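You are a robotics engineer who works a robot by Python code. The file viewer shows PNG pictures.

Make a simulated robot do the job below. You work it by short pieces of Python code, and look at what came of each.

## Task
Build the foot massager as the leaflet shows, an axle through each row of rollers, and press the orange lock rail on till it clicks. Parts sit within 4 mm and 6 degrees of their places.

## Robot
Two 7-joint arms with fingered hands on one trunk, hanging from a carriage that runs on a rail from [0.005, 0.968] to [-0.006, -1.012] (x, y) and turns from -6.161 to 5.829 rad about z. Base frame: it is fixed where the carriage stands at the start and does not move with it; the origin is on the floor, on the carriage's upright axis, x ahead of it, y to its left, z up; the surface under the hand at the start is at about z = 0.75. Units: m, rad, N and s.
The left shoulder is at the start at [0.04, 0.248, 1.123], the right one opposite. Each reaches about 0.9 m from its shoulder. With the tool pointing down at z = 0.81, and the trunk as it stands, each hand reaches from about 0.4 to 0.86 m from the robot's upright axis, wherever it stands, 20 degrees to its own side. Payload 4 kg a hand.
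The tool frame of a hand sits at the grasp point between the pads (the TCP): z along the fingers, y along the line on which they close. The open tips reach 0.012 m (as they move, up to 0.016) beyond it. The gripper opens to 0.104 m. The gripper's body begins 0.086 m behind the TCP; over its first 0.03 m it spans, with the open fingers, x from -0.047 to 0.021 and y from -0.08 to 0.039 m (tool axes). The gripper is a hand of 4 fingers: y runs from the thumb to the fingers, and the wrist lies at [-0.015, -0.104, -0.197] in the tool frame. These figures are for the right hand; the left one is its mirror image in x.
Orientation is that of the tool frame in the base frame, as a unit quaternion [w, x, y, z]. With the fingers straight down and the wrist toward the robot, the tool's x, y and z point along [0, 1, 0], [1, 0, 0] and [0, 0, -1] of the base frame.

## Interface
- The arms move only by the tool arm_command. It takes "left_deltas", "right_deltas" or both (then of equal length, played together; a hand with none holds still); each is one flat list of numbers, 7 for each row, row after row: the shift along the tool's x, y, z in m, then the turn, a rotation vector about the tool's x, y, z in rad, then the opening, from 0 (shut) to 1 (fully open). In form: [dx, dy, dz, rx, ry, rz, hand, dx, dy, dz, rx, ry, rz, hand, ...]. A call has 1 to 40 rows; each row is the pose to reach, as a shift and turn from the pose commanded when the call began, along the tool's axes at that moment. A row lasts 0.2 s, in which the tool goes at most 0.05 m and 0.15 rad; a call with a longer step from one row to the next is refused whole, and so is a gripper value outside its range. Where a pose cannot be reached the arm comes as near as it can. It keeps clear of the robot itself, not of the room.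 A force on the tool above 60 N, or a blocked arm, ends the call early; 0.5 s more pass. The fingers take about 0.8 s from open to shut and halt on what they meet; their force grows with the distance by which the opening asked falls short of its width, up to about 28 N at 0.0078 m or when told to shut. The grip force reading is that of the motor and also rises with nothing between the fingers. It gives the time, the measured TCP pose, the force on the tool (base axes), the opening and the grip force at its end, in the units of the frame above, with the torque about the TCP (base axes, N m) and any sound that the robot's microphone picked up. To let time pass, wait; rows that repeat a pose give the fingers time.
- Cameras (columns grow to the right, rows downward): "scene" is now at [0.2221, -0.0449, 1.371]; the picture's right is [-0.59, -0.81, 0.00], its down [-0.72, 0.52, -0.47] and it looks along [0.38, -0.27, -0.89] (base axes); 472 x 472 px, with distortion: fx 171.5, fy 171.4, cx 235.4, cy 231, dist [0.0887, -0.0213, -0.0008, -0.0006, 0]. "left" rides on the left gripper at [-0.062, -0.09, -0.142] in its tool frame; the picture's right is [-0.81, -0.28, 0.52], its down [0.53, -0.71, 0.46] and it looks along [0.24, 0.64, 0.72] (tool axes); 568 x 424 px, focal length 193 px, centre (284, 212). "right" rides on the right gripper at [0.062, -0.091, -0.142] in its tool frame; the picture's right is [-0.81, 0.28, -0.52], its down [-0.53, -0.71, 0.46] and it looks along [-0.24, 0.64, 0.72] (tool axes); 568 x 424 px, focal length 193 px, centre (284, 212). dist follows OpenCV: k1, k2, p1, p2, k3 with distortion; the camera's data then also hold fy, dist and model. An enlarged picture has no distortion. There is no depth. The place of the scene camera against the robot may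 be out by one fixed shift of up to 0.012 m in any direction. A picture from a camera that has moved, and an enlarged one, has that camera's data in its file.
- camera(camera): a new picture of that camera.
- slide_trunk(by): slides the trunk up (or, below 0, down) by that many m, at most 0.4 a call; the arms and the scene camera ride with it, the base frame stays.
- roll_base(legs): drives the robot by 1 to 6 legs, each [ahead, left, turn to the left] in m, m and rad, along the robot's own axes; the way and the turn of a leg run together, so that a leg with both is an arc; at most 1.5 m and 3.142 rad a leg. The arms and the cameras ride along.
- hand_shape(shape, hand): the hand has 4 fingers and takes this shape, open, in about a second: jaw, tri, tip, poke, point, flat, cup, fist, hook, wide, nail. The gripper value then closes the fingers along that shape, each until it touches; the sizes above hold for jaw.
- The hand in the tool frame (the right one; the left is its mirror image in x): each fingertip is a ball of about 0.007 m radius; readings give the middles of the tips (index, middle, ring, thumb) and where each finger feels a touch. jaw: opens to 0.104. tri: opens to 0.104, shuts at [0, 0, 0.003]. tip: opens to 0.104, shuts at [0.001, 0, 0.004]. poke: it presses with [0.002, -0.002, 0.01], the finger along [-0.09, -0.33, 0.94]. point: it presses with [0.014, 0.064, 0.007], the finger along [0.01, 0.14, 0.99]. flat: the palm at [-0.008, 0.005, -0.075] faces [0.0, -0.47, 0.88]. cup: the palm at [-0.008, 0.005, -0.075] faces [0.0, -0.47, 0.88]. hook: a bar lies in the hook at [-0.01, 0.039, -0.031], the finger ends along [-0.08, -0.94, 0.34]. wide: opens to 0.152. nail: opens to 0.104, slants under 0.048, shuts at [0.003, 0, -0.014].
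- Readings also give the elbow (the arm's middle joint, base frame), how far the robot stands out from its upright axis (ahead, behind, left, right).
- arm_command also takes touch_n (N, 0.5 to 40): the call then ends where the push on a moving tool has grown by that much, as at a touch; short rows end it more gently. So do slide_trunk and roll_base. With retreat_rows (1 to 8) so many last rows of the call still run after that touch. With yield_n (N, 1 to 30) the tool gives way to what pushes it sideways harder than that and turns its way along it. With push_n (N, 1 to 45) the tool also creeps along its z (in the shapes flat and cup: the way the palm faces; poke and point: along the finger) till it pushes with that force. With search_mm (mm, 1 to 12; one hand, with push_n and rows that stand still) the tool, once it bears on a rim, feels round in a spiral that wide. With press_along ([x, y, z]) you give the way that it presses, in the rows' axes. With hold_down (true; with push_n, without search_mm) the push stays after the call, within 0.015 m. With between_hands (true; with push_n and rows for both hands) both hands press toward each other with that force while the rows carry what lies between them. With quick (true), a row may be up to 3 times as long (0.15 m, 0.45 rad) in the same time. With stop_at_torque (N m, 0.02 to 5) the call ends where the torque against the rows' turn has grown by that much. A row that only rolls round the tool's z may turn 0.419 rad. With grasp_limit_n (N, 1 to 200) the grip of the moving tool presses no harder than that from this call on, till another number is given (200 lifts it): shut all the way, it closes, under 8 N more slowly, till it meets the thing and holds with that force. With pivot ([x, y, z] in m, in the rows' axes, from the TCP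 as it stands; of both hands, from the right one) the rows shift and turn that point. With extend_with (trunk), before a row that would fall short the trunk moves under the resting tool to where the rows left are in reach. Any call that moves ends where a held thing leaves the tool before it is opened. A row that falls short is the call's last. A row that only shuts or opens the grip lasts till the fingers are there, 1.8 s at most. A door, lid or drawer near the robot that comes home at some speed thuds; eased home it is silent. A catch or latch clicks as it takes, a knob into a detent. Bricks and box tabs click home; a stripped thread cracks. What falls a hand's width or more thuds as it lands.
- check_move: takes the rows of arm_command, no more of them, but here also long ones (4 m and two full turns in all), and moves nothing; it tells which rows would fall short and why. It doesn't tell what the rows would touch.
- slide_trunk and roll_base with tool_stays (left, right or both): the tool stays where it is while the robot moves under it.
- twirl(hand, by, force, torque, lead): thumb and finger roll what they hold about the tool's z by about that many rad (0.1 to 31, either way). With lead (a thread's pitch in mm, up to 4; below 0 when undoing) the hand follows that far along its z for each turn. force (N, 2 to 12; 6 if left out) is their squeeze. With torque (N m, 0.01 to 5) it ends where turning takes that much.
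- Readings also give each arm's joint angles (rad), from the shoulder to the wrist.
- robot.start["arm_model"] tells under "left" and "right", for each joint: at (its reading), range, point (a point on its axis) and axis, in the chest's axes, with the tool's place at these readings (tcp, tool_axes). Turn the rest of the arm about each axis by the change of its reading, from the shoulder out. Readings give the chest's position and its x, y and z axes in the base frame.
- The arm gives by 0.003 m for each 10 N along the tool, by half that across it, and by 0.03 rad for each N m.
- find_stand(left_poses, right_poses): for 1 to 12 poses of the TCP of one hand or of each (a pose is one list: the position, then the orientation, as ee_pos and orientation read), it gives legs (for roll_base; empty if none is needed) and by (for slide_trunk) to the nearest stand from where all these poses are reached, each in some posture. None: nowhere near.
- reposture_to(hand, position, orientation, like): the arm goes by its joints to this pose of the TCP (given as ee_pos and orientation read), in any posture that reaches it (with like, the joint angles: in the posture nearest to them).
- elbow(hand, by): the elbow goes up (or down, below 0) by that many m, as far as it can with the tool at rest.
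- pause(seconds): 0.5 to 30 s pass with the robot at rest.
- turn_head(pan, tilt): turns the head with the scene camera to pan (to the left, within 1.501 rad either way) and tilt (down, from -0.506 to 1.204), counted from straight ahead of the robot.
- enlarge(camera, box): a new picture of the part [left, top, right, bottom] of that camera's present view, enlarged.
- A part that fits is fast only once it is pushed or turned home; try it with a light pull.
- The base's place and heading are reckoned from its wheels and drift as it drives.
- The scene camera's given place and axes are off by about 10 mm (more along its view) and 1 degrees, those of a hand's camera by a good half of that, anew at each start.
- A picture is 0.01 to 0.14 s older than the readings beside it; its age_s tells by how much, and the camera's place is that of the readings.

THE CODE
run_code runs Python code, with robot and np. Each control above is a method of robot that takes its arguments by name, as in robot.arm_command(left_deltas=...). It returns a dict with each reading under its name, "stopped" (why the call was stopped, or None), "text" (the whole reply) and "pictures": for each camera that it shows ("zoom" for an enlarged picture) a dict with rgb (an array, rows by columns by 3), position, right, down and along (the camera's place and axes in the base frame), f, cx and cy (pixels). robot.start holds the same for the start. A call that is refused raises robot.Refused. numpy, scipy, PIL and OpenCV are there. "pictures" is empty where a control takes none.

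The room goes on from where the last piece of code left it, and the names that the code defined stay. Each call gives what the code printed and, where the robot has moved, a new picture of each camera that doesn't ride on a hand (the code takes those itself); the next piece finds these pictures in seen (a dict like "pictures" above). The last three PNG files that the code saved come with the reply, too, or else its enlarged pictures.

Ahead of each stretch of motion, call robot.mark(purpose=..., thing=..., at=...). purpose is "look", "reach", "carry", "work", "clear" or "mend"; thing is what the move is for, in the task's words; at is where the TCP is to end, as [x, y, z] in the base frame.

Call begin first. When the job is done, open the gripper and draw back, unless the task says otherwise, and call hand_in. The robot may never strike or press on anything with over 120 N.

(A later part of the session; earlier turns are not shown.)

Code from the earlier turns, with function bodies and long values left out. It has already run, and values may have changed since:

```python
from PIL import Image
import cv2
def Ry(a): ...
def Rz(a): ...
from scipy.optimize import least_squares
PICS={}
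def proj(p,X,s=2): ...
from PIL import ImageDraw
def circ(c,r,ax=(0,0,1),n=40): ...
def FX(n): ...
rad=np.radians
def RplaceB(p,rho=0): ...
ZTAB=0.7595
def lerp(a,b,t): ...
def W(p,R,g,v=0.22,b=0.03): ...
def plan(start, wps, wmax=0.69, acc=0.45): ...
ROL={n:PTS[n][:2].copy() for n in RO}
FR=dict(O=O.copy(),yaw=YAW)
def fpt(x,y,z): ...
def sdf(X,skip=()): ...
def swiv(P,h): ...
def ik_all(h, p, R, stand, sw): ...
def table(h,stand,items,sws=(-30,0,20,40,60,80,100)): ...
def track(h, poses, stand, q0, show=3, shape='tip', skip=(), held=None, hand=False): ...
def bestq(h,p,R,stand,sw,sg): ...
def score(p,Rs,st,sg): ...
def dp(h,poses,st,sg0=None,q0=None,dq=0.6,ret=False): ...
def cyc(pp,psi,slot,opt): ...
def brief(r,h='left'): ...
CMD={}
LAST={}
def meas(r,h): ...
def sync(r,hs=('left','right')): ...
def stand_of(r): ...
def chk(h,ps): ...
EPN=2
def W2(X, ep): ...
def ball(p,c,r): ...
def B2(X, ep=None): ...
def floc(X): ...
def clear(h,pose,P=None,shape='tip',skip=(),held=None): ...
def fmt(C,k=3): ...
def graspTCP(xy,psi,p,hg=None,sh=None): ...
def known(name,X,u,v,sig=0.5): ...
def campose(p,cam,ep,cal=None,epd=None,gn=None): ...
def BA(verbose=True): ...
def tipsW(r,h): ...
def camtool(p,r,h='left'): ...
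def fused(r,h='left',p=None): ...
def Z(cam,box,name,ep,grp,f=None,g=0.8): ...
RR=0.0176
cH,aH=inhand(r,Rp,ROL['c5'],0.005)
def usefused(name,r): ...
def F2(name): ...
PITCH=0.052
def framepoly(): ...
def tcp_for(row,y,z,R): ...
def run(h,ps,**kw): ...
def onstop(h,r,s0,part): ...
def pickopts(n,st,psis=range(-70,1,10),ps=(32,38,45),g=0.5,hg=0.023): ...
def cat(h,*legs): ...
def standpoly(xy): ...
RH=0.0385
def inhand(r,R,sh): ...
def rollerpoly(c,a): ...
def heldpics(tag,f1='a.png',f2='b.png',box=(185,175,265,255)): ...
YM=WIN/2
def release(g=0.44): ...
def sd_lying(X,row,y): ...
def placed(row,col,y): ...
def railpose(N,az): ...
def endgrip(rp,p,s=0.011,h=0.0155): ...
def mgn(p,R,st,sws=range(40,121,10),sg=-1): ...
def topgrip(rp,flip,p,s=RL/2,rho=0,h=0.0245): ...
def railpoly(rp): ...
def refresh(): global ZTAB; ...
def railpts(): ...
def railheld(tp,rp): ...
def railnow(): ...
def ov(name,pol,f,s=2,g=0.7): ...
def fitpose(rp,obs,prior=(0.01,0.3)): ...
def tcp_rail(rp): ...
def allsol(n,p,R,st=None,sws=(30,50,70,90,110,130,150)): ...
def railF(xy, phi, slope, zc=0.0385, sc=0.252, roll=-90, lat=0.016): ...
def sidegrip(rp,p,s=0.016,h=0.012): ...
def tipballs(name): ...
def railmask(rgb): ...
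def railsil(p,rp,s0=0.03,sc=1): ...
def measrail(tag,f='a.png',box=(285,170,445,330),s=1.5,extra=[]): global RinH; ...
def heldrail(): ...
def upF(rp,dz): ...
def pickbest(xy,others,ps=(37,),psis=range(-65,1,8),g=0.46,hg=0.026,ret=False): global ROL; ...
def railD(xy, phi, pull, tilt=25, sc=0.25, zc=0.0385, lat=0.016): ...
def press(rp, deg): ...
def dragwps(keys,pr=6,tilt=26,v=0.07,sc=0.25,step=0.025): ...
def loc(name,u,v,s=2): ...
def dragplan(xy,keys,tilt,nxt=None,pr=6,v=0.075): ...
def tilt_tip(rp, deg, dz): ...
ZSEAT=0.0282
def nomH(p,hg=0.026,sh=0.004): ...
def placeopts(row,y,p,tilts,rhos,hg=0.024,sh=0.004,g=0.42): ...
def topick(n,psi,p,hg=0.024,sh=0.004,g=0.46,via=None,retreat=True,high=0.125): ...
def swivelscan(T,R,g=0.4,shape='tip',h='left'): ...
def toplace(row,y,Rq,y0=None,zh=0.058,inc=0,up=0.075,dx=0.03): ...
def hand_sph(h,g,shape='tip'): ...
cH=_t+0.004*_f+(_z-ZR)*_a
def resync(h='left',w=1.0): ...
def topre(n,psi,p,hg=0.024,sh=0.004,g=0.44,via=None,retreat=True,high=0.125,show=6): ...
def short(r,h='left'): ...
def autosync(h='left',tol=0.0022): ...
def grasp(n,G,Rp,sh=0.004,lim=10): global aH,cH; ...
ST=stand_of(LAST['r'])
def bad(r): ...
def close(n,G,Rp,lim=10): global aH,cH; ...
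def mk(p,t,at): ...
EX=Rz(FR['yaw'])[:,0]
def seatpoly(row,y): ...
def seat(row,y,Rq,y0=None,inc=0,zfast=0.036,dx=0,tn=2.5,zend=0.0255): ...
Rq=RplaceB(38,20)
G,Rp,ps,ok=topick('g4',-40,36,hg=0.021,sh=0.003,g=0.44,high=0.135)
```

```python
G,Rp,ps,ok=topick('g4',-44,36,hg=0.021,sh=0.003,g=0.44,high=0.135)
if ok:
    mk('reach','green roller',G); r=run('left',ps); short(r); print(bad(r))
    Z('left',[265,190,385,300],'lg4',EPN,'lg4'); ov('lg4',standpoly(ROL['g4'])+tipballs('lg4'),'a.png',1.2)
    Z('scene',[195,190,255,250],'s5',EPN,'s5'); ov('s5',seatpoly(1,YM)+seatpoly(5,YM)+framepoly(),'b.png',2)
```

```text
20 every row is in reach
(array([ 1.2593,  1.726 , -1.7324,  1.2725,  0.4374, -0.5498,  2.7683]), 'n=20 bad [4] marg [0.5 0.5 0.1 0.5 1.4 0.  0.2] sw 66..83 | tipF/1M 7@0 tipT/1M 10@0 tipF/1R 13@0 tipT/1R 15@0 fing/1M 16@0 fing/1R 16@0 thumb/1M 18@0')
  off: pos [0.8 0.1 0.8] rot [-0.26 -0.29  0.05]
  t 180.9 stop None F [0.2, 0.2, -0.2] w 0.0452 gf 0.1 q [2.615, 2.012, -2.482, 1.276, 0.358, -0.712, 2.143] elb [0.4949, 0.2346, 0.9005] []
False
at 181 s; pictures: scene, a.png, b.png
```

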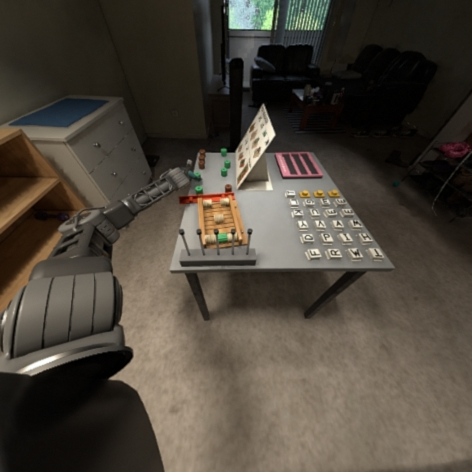

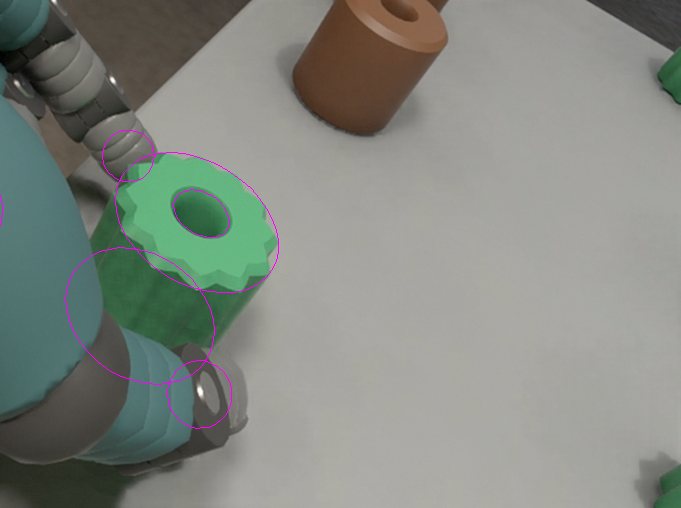

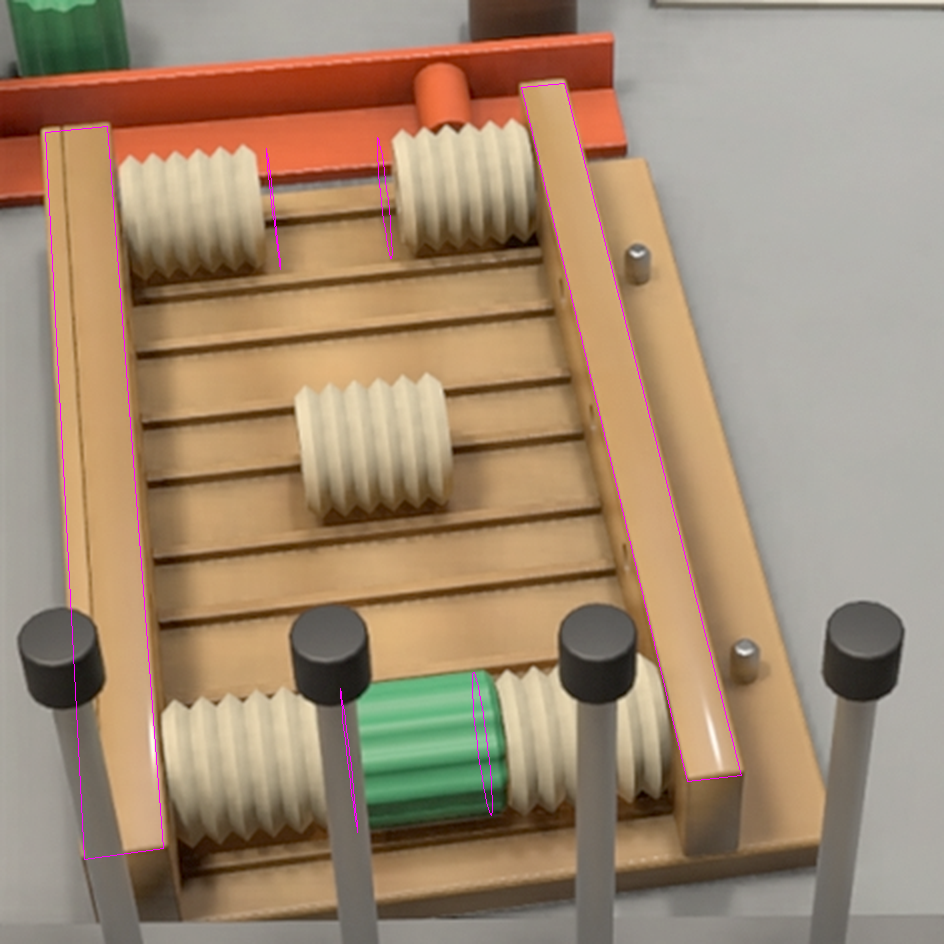

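```python
r=close('g4',G,Rp)
Rq=RplaceB(36,3); ps,ok=toplace(5,0.0614,Rq,zh=0.069,up=0.08,dx=0.03)
if ok:
    mk('carry','green roller',tcp_for(5,YM,ZSEAT,Rq))
    r=run('left',ps); short(r); print(bad(r)); heldpics('5M',box=(195,180,245,230))
```

```text
off: pos [0.2 0.  0.3] rot [-0.13 -0.24  0.07]
  t 182.4 stop None F [-0.1, 0.1, -0.5] w 0.0303 gf 10.1 q [2.613, 2.012, -2.482, 1.278, 0.36, -0.714, 2.142] elb [0.4949, 0.2346, 0.9005] ['left_touch: [[-0.0008, 0.017, 0.0037], -, -, [0.0, -0.0182, 0.0024]]']
cH [ 0.0015 -0.0009  0.0076] sh 0.001520455583038416
18 every row is in reach
(array([ 2.0161,  1.3229, -2.1592,  1.5097,  0.9714, -1.8507,  1.1394]), 'n=18 bad [] marg [0.3 0.6 0.  1.  1.9 0.2 0.8] sw 79..107 | held/5R 9@17 held/5L 10@17 tipF/5R 24@17 tipT/5R 25@17 tipF/5L 30@17 tipT/5L 31@17 thumb/5R 31@17')
  off: pos [ 0.7  1.1 -0. ] rot [0.16 0.05 0.02]
  t 186.6 stop None F [0.1, 0.0, -0.5] w 0.0301 gf 9.9 q [2.046, 1.318, -2.196, 1.506, 0.984, -1.845, 1.141] elb [0.5661, 0.1054, 1.0485] ['left_touch: [[-0.0014, 0.0171, 0.0044], -, -, [0.0007, -0.0183, 0.0029]]']
False
roller at [0.1048 0.0625 0.069 ]
at 187 s; pictures: scene, a.png, b.png
```

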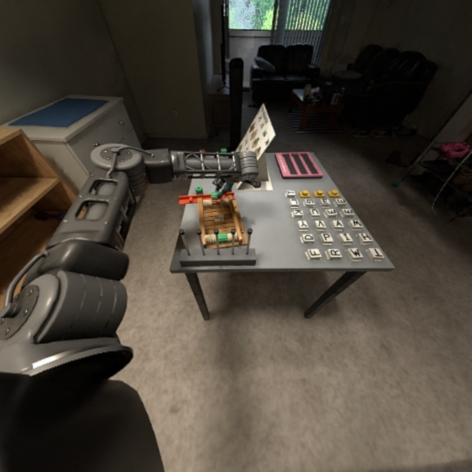

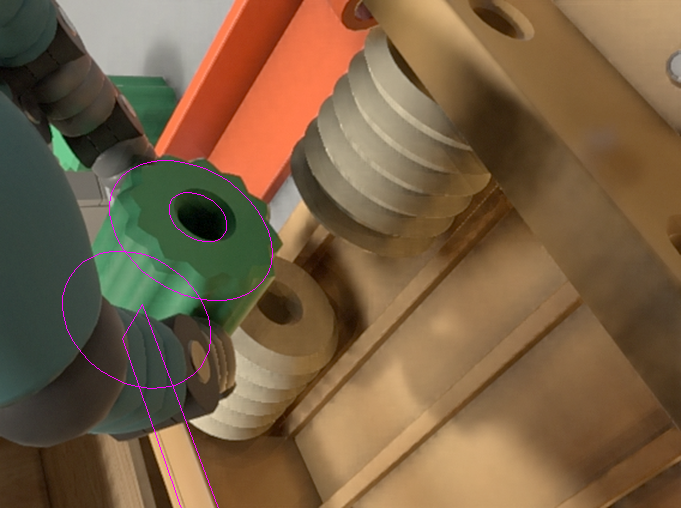

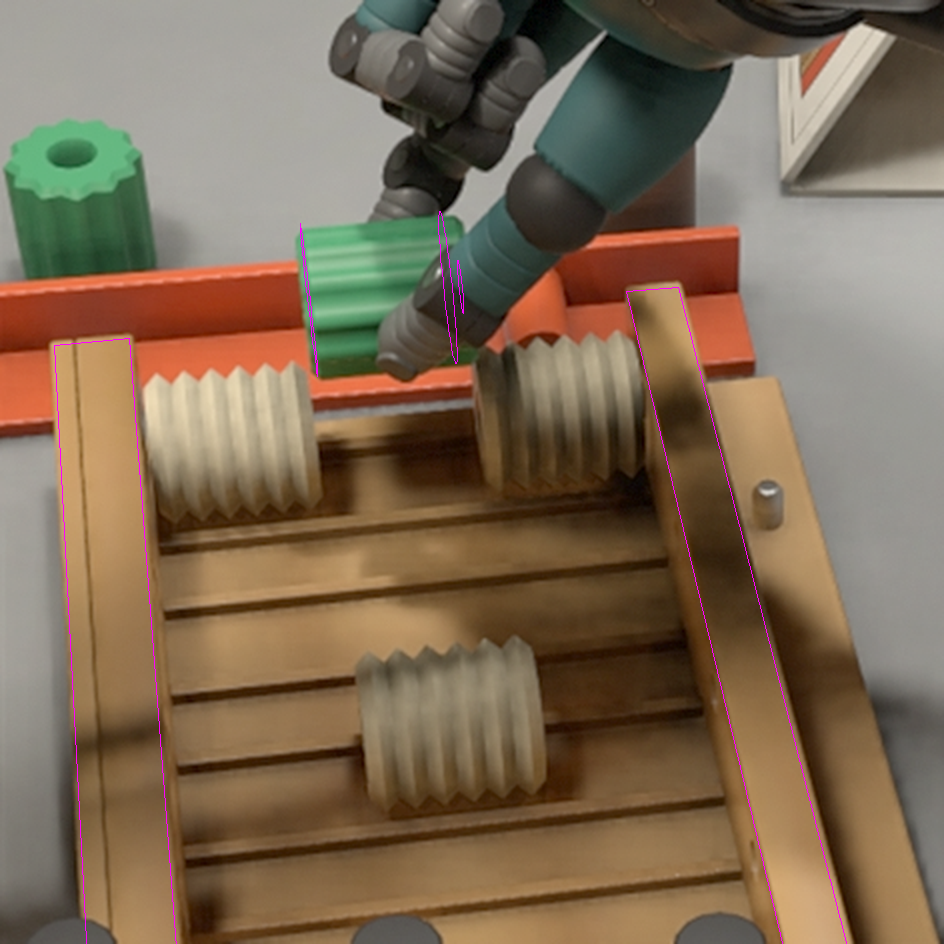

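```python
r,ok=seat(5,0.0618,Rq); print(ok)
Z('scene',[200,190,245,215],'s5',EPN,'s5'); ov('s5',seatpoly(5,YM)+framepoly(),'a.png',2)
```

```text
thumb/5R 5 fing/5R 8 tipT/5R 10 tipF/5R 11 tipF/base 15
  off: pos [-0.8  0.9 21.5] rot [0.16 0.05 0.02]
seat [0.1033 0.0628 0.0471] [0.1, -0.9, 0.3] stopped in row 7 (left hand):  q [1.995, 1.318, -2.194, 1.51, 0.986, -1.812, 1.178] ['left_touch: [[-0.0005, 0.0165, 0.0028], -, -, [-0.0013, -0.0183, 0.0029]]']
False
at 188 s; pictures: scene, a.png
```

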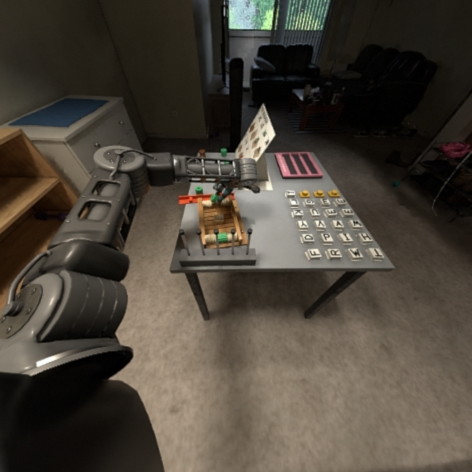

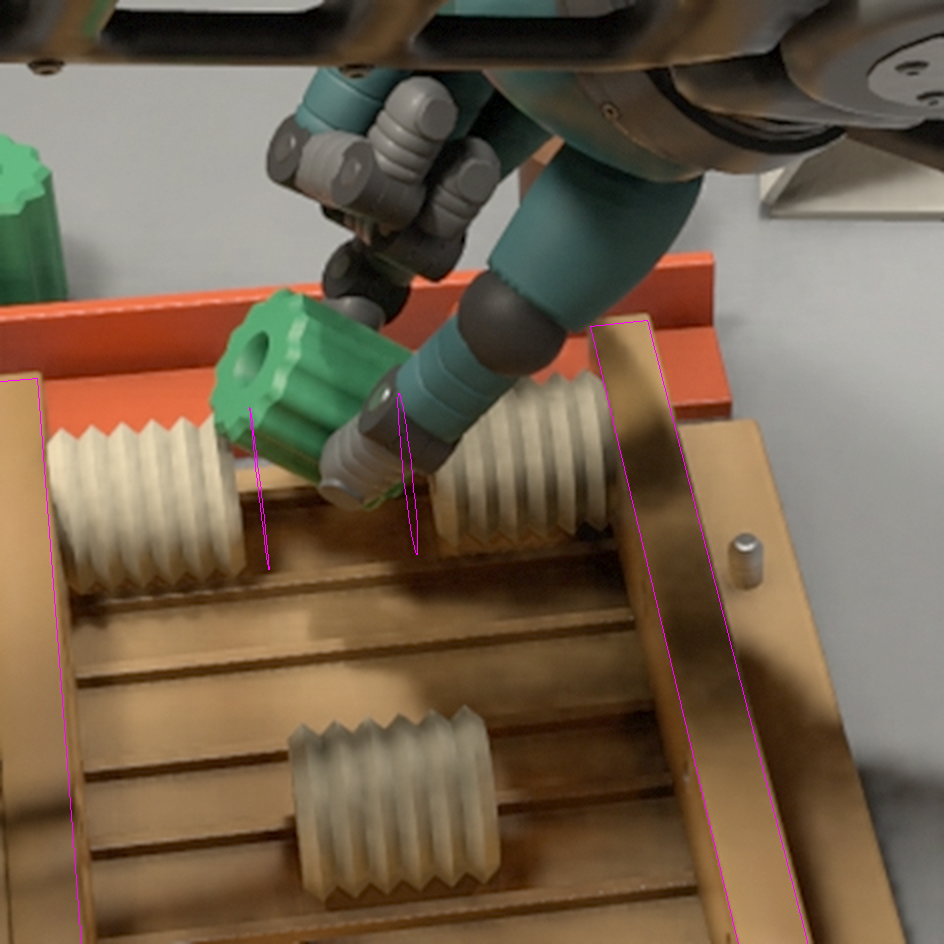

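```python
r=LAST['r']; x,R,_=fused(r); 
def rotH(th):
    # roller turned in the pinch about the closing axis
    piv=np.array([0,-0.001,0.0035]); M=Ry(rad(th)); return piv+M@(cH-piv),M@aH
Z('left',[255,180,395,310],'l5',EPN,'l5'); Z('scene',[205,188,235,213],'s5',EPN,'s5')
for th in (40,-40):
    c_,a_=rotH(th); print(th,floc(x+R@c_),Rz(FR['yaw']).T@R@a_)
th=[t for t in (40,-40) if (R@rotH(t)[1])[2]>0][0]; c_,a_=rotH(th)
pol=rollerpoly(x+R@c_,R@a_)+[circ(x+R@(c_+a_*RH/2),0.0062,R@a_)]
ov('l5',pol,'a.png',1.5); ov('s5',pol,'b.png',2)
```

```text
40 [0.1035 0.0635 0.05  ] [0.0338 0.7642 0.6441]
-40 [0.1032 0.0604 0.0453] [-0.0342  0.7679 -0.6397]
at 188 s; pictures: a.png, b.png
```

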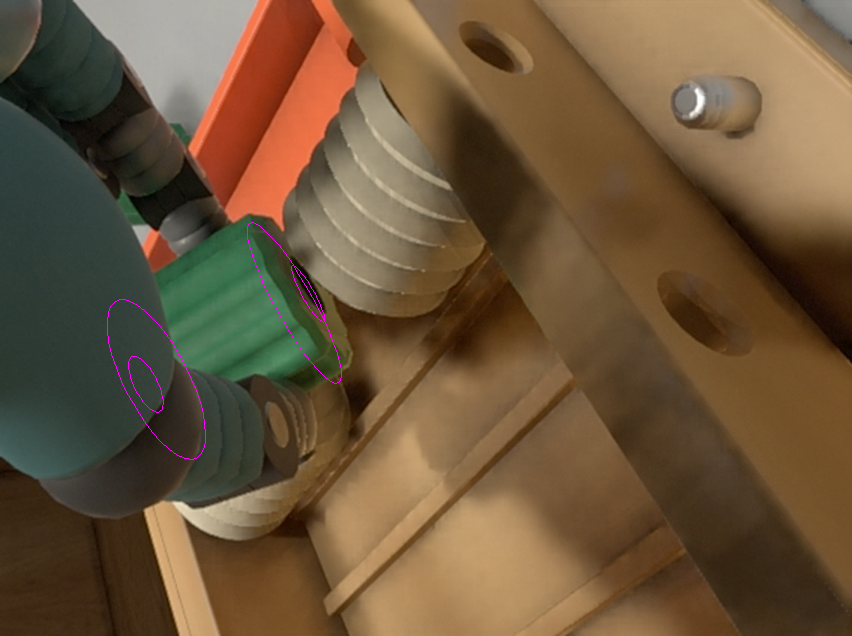

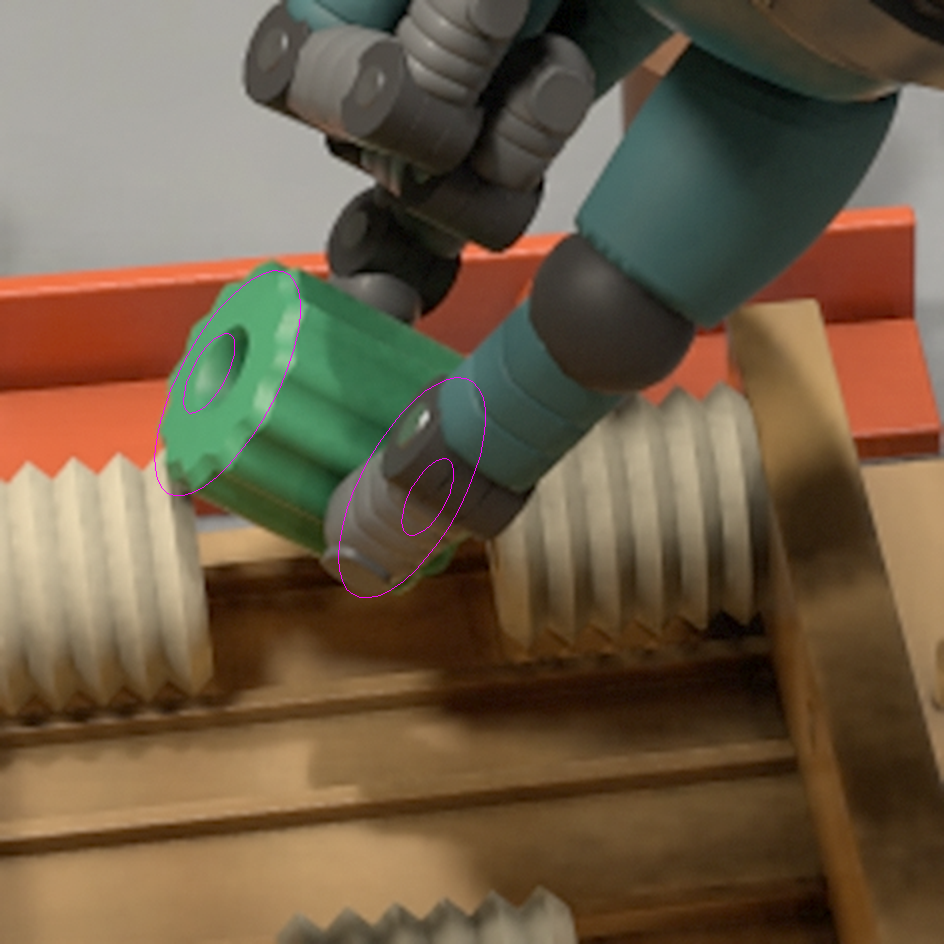

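```python
p=Z('scene',[200,196,240,212],'s5',EPN,'s5'); q=F2('s5'); print(floc(q['position']),q['rgb'].shape)
def rect(name,z,xr,yr,s=8,g=0.8):
    q=F2(name); xs=np.arange(xr[1],xr[0],-0.001/s); ys=np.arange(yr[1],yr[0],-0.001/s)
    Xs,Ys=np.meshgrid(xs,ys,indexing='ij'); P=np.stack([Xs.ravel(),Ys.ravel(),np.full(Xs.size,z)],1)@Rz(FR['yaw']).T+[FR['O'][0],FR['O'][1],ZTAB]
    uv=(proj(q,P,1)-0.5).reshape(Xs.shape+(2,)).astype(np.float32); im=cv2.remap(q['rgb'],uv[...,0],uv[...,1],cv2.INTER_CUBIC)
    im=Image.fromarray((np.clip(im/255.,0,1)**g*255).astype(np.uint8)); d=ImageDraw.Draw(im)
    for y in np.arange(np.ceil(yr[0]*200)/200,yr[1],0.005):
        u=(yr[1]-y)*1000*s; big=abs(y*100-round(y*100))<1e-6; d.line([u,0,u,14 if big else 7],fill=(255,0,255)); d.line([u,im.height-(14 if big else 7),u,im.height],fill=(255,0,255))
        if big: d.text((u+2,14),'%d'%round(y*1000),fill=(255,0,255))
    for x in np.arange(np.ceil(xr[0]*100)/100,xr[1],0.01):
        v=(xr[1]-x)*1000*s; d.line([0,v,10,v],fill=(255,0,255)); d.text((12,v-5),'%d'%round(x*1000),fill=(255,0,255))
    return im
Z('scene',[195,185,250,255],'s5',EPN,'s5')
rect('s5',ZSEAT,(0.06,0.15),(-0.015,0.135),s=7).save('a.png'); rect('s5',ZSEAT,(-0.15,0.04),(-0.015,0.135),s=7).save('b.png')
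```

```text
[-0.5176  0.0901  0.5425] (472, 472, 3)
at 188 s; pictures: a.png, b.png
```

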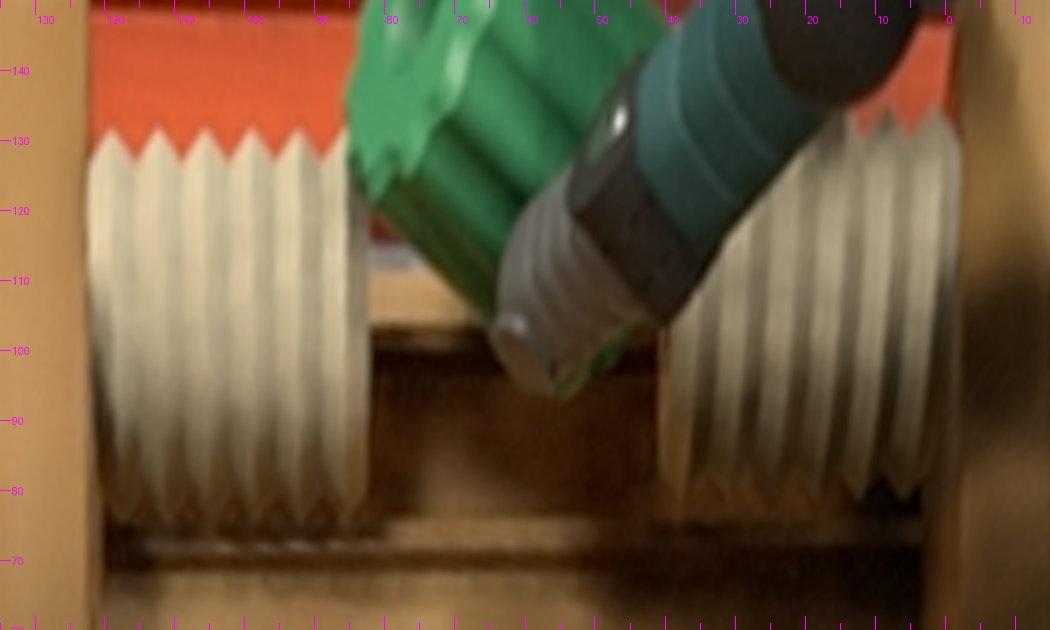

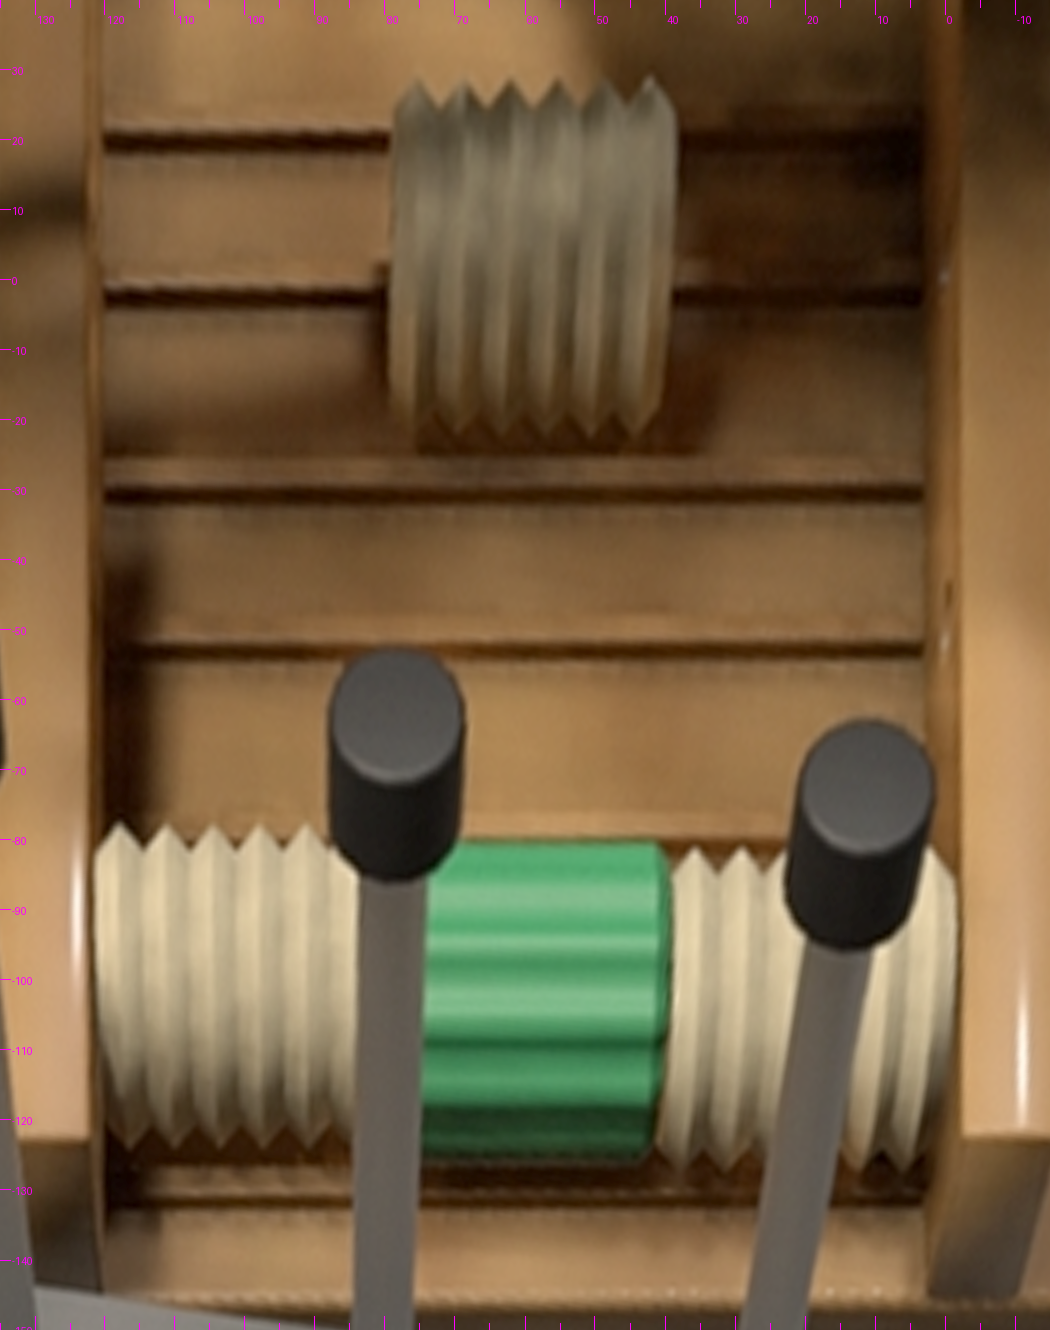

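```python
RH=0.039; WIN=0.1218; YL=0.1019; YR=0.0199; YM=0.061
Z('scene',[205,188,235,213],'s5',EPN,'s5')
r=LAST['r']; x,R,_=fused(r); x=PICS['l5']['p']['position']-R@np.array([-0.0625,-0.0905,-0.142]); print(x-fused(r)[0])
c0,a0=rotH(40)
def fitroller(c0,a0,obs,x,R):
    b1=np.cross(a0,[0,1,0]); b1/=np.linalg.norm(b1); b2=np.cross(a0,b1)
    def un(v): a=a0+v[3]*b1+v[4]*b2; return c0+v[:3],a/np.linalg.norm(a)
    def res(v):
        c,a=un(v); o=[]
        for name,s_,u,w,sc in obs:
            p=F2(name); X=x+R@(c+a*s_*RH/2); d=np.linalg.norm(X-p['position']); o+=list((proj(p,X,1)[0]-np.array([u,w])/sc)/p['f']*d/0.0005)
        return np.r_[o,v[0]/0.003,v[1]/0.0007,v[2]/0.003,v[3]/0.1,v[4]/0.04]
    s=least_squares(res,np.zeros(5),x_scale=0.01); print(np.round(s.x[:3]*1000,1),np.round(np.degrees(s.x[3:]),1),np.round(res(s.x)[:-5]*0.5,1)); return un(s.x)
c_,a_=fitroller(c0,a0,[('s5',1,221,367,2),('l5',-1,310,288,1.5)],x,R)
print(c_,a_,floc(x+R@c_),Rz(FR['yaw']).T@R@a_)
def gpoly(c,a): return [circ(c+a*s*(RH/2-0.0015),0.017,a) for s in (-1,1)]+[circ(c+a*s*RH/2,0.0065,a) for s in (-1,1)]
ov('l5',gpoly(x+R@c_,R@a_),'a.png',1.5); ov('s5',gpoly(x+R@c_,R@a_),'b.png',2)
```

```text
[ 0.0003 -0.0003 -0.0001]
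[-0.7 -0.1 -1.3] [-0.7  0.2] [-0.1 -0.1  0.1 -0.1]
[ 0.0031 -0.0011  0.0043] [ 0.9967 -0.0032 -0.0811] [0.1037 0.0619 0.0506] [0.031  0.7568 0.6529]
at 188 s; pictures: a.png, b.png
```

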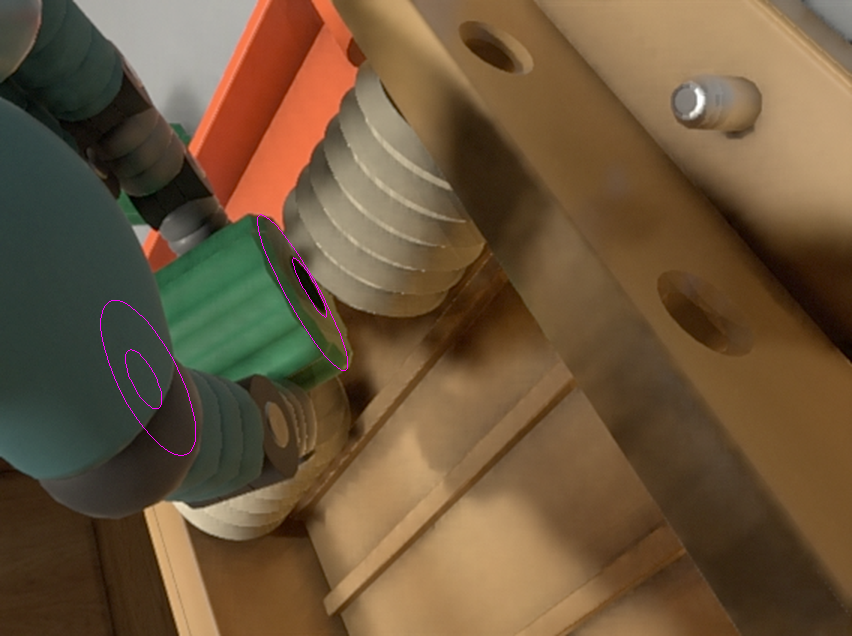

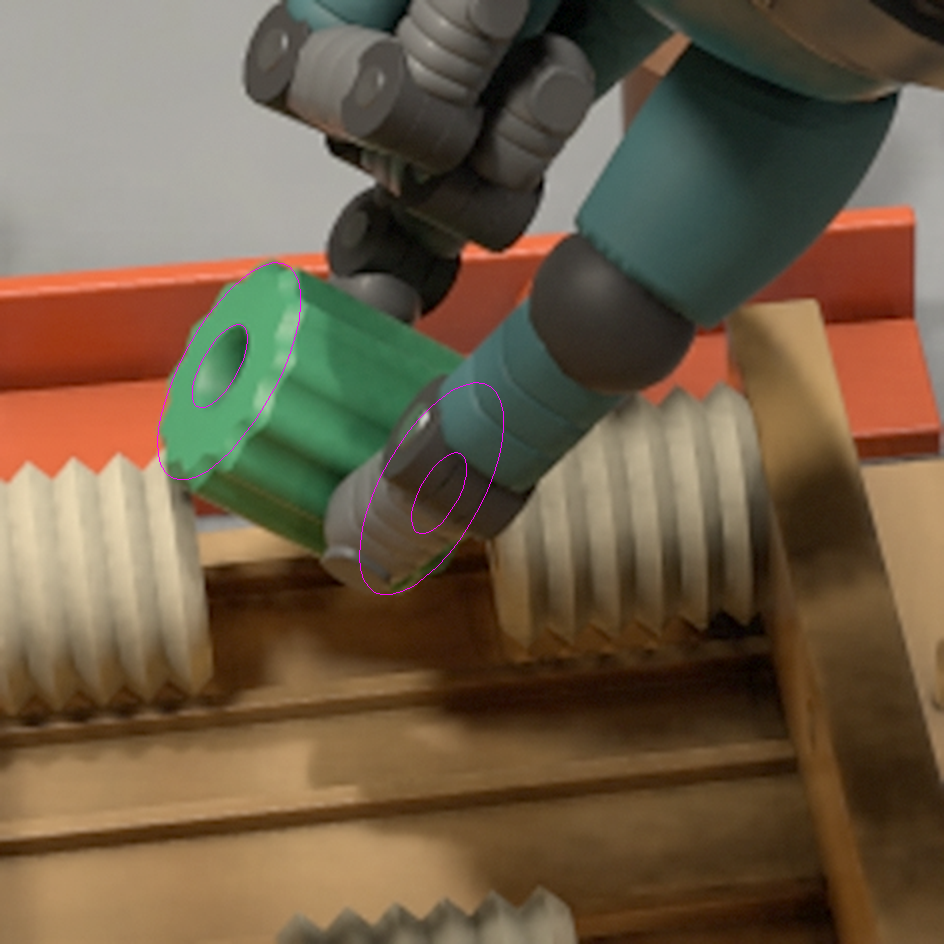

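```python
cH,aH=c_,a_; autosync()
Rq=RplaceB(-4,0); T=tcp_for(4,YR+0.001,ZSEAT,Rq); print(mgn(T,Rq,ST,range(30,111,10))[:2],fmt(clear('left',(T,Rq,0.37)),5))
P0=CMD['left']; H=tcp_for(4,YR+0.0035,0.064,Rq)
ps=plan(P0,[W(P0[0]+[0,0,0.012],P0[1],0,0.06,0.006),W(P0[0]+[-0.008,0,0.036],lerp(P0,(H,Rq,0),0.4)[1],0,0.12,0.02),W(H+[0,0,0.012],Rq,0,0.15,0.008),W(H,Rq,0,0.06)])
c=chk('left',ps); print(len(ps),c.split('\n')[0]); print(track('left',ps,stand_of(LAST['r']),LAST['r']['left_joint angles'],hand=True,show=7,skip=['table']))
if c.startswith('every'):
    mk('mend','green roller',T); r=run('left',ps); short(r); print(bad(r))
    x,R,_=fused(r); print(floc(x+R@cH))
    Z('left',[255,180,395,310],'l5',EPN,'l5'); ov('l5',gpoly(x+R@cH,R@aH)+framepoly(),'a.png',1.5)
    Z('scene',[195,185,250,240],'s5',EPN,'s5'); ov('s5',gpoly(x+R@cH,R@aH)+framepoly(),'b.png',2)
```

```text
(np.float64(0.6556504435026952), 70) fing/5R 0 tipF/5R 1 fing/wallR 10 thumb/wallR 10 tipF/wallR 11
10 every row is in reach
(array([ 0.3326,  1.8494, -0.5102,  1.9683,  1.0832, -1.295 ,  1.7385]), 'n=10 bad [5] marg [0.6 0.7 0.2 0.5 1.8 0.2 1.3] sw 72..89 | tipF/5R 17@0 tipT/5R 17@0 thumb/5R 23@0 fing/5R 23@0 tipF/5L 24@0 tipT/5L 25@0 tipF/wallR 25@9')
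  off: pos [-1.2 -0.5  1.1] rot [0.02 0.05 0.06]
  t 190.8 stop None F [-0.2, 0.4, 0.3] w 0.0301 gf 10.1 q [2.079, 1.7, -2.042, 1.972, 0.88, -1.555, 1.571] elb [0.534, 0.2118, 0.9976] ['left_touch: [[0.0009, 0.0171, 0.0033], -, -, [0.0, -0.0169, 0.0026]]']
False
[0.0507 0.0231 0.0651]
at 191 s; pictures: scene, a.png, b.png
```

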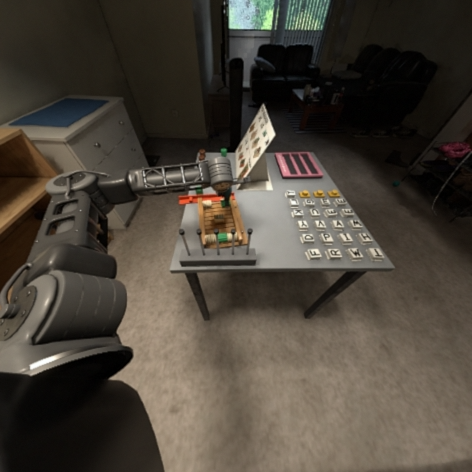

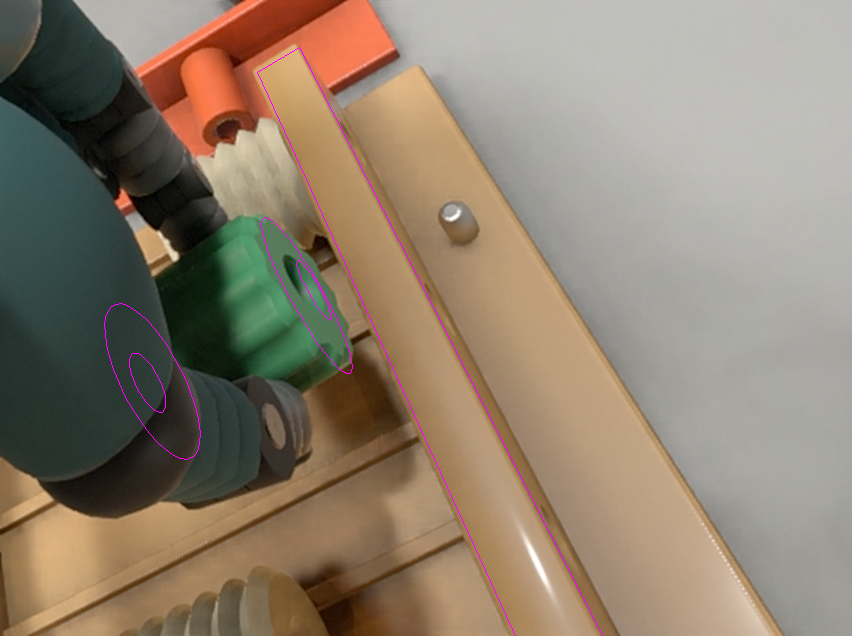

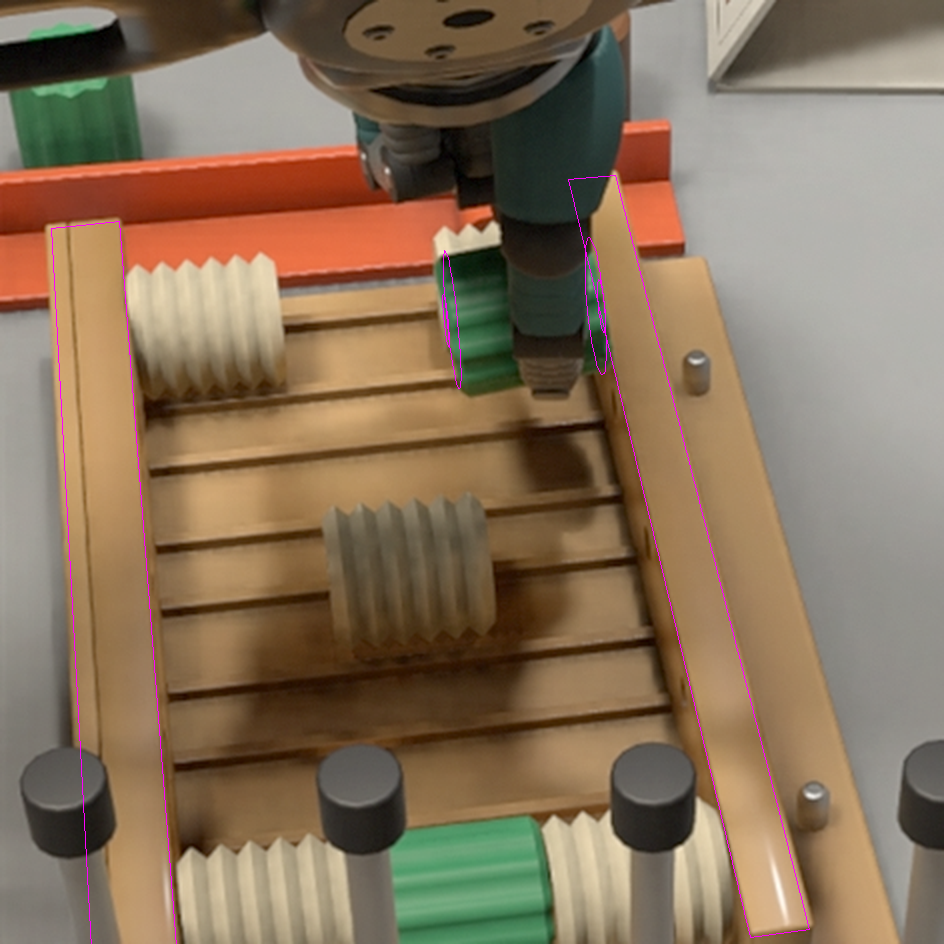

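```python
def seat2(row,y,Rq,y0,zs=0.0278,inc=0,dx=0,tn=2.5,over=0.0005):
    dy=RR*np.sin(rad(inc)); dz=0.0165*np.sin(rad(abs(inc))); e=EX*dx; s=np.sign(y-y0)
    ps=plan(CMD['left'],[W(tcp_for(row,y0+dy,0.036+dz,Rq)+e,Rq,0,0.025,0.002),W(tcp_for(row,y0,zs,Rq)+e,Rq,0,0.015,0.001),W(tcp_for(row,y+s*over,zs,Rq)+e,Rq,0,0.008)],acc=0.15)
    c=chk('left',ps)
    if not c.startswith('every'): print(c); raise Exception('no reach')
    r=run('left',ps,touch_n=tn); x,R,L=fused(r); c=floc(x+R@cH); print('seat',c,r['left_wrist_force'],r['stopped'] and r['stopped'][:30],len(ps),'q',r['left_joint angles'],[l for l in r['text'].split('\n') if l.startswith('left_touch')])
    return r,c[2]<0.032+dz
def view(row,f='a.png',tag='sv',s=7,dx=0.045):
    uv=proj(robot.camera(camera='scene')['pictures']['scene'],fpt((row-3)*PITCH,0.06,0.03),1)[0]
    Z('scene',[uv[0]-26,uv[1]-26,uv[0]+26,uv[1]+26],tag,EPN,tag); rect(tag,ZSEAT,((row-3)*PITCH-dx,(row-3)*PITCH+dx+0.01),(-0.015,0.135),s=s).save(f)
mk('carry','green roller',tcp_for(4,YR,ZSEAT,Rq))
r,ok=seat2(4,YR,Rq,YR+0.0038); print(ok); view(4)
```

```text
off: pos [0.1 0.4 0.4] rot [ 0.26 -0.01  0.15]
seat [0.0522 0.0197 0.0282] [0.4, 1.0, 0.7] None 11 q [2.112, 1.691, -2.175, 1.955, 0.841, -1.48, 1.623] ['left_touch: [[-0.0007, 0.0169, 0.0029], -, -, [0.0, -0.0171, 0.0028]]']
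True
at 193 s; pictures: scene, a.png
```

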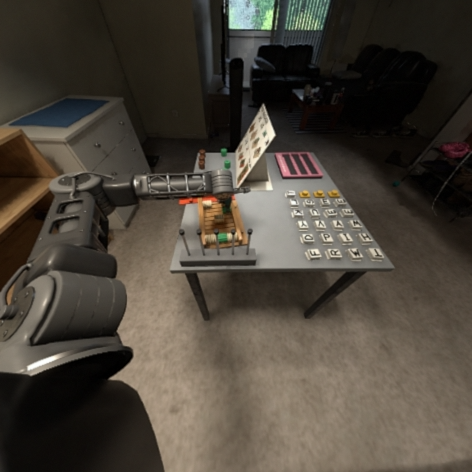

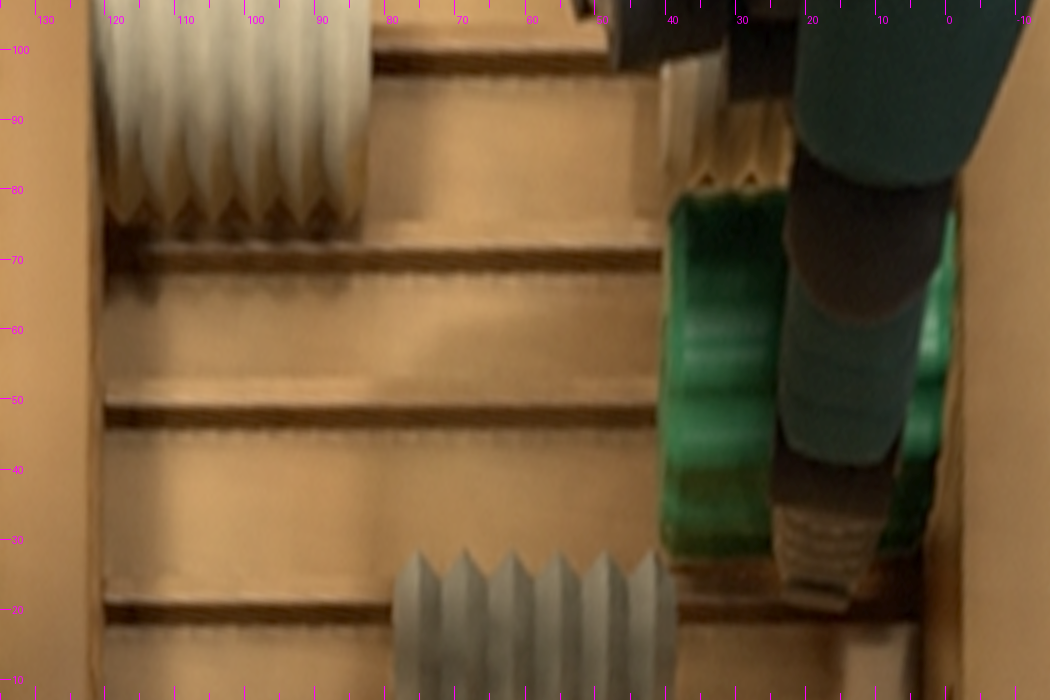

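```python
r=release(0.355); short(r); placed(4,'R',0.0197); autosync()
def topick(n,psi,p,hg=0.021,sh=0.003,g=0.44,via=None,retreat=True,high=0.135,back=0.012):
    G,Rp=graspTCP(ROL[n],psi,p,hg,sh); pre=G-0.022*Rp[:,2]+[0,0,0.028]; P0=CMD['left']; wp=[]
    if retreat:
        wp.append(W(P0[0]-0.008*P0[1][:,2]+[0,0,0.014],P0[1],P0[2],0.08,0.008))
        wp.append(W(P0[0]-0.018*P0[1][:,2]+[0.004,0,0.048],P0[1],P0[2],0.15,0.03))
        m=0.45*P0[0]+0.55*pre; m[2]=ZTAB+high; wp.append(W(m,lerp(P0,(G,Rp,0),0.7)[1],g,0.23,0.06))
    wp+=(via or [])
    wp+=[W(pre,Rp,g,0.2,0.02),W(G-0.008*Rp[:,2]+[0,0,0.006],Rp,g,0.09,0.008),W(G,Rp,g,0.05)]
    ps=plan(P0,wp); c=chk('left',ps); print(len(ps),c.split('\n')[0]); print(track('left',ps,stand_of(LAST['r']),LAST['r']['left_joint angles'],hand=True,show=7,skip=[n,'table']))
    return G,Rp,ps,c.startswith('every')
G,Rp,ps,ok=topick('g3',-45,36)
if ok:
    mk('reach','green roller',G); r=run('left',ps); short(r); print(bad(r))
    Z('left',[265,190,385,300],'lg',EPN,'lg'); ov('lg',standpoly(ROL['g3'])+tipballs('lg'),'a.png',1.2); view(5,'b.png',dx=0.08)
```

```text
off: pos [0.1 0.4 0.4] rot [ 0.26 -0.01  0.15]
  t 194.5 stop None F [1.1, -0.5, 0.0] w 0.0362 gf 0.0 q [2.112, 1.691, -2.175, 1.955, 0.841, -1.48, 1.625] elb [0.5351, 0.2122, 0.998] []
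15 every row is in reach
(array([ 0.8006,  1.2386, -0.8549,  0.8142,  0.4423, -0.6429,  2.3395]), 'n=15 bad [9] marg [0.6 0.8 0.3 0.6 2.  0.4 0.6] sw 82..99 | tipT/4R 5@0 tipF/5R 6@0 tipF/4R 7@0 tipF/wallR 10@0 tipT/wallR 11@0 fing/5R 11@0 thumb/4R 15@0')
  off: pos [-0.7  0.6 -1.4] rot [ 0.04  0.02 -0.13]
  t 198.0 stop None F [-0.2, 0.1, -0.1] w 0.0459 gf 0.0 q [1.592, 1.271, -2.142, 0.833, 0.703, -0.527, 2.672] elb [0.5644, 0.0891, 0.9967] []
False
at 198 s; pictures: scene, a.png, b.png
```

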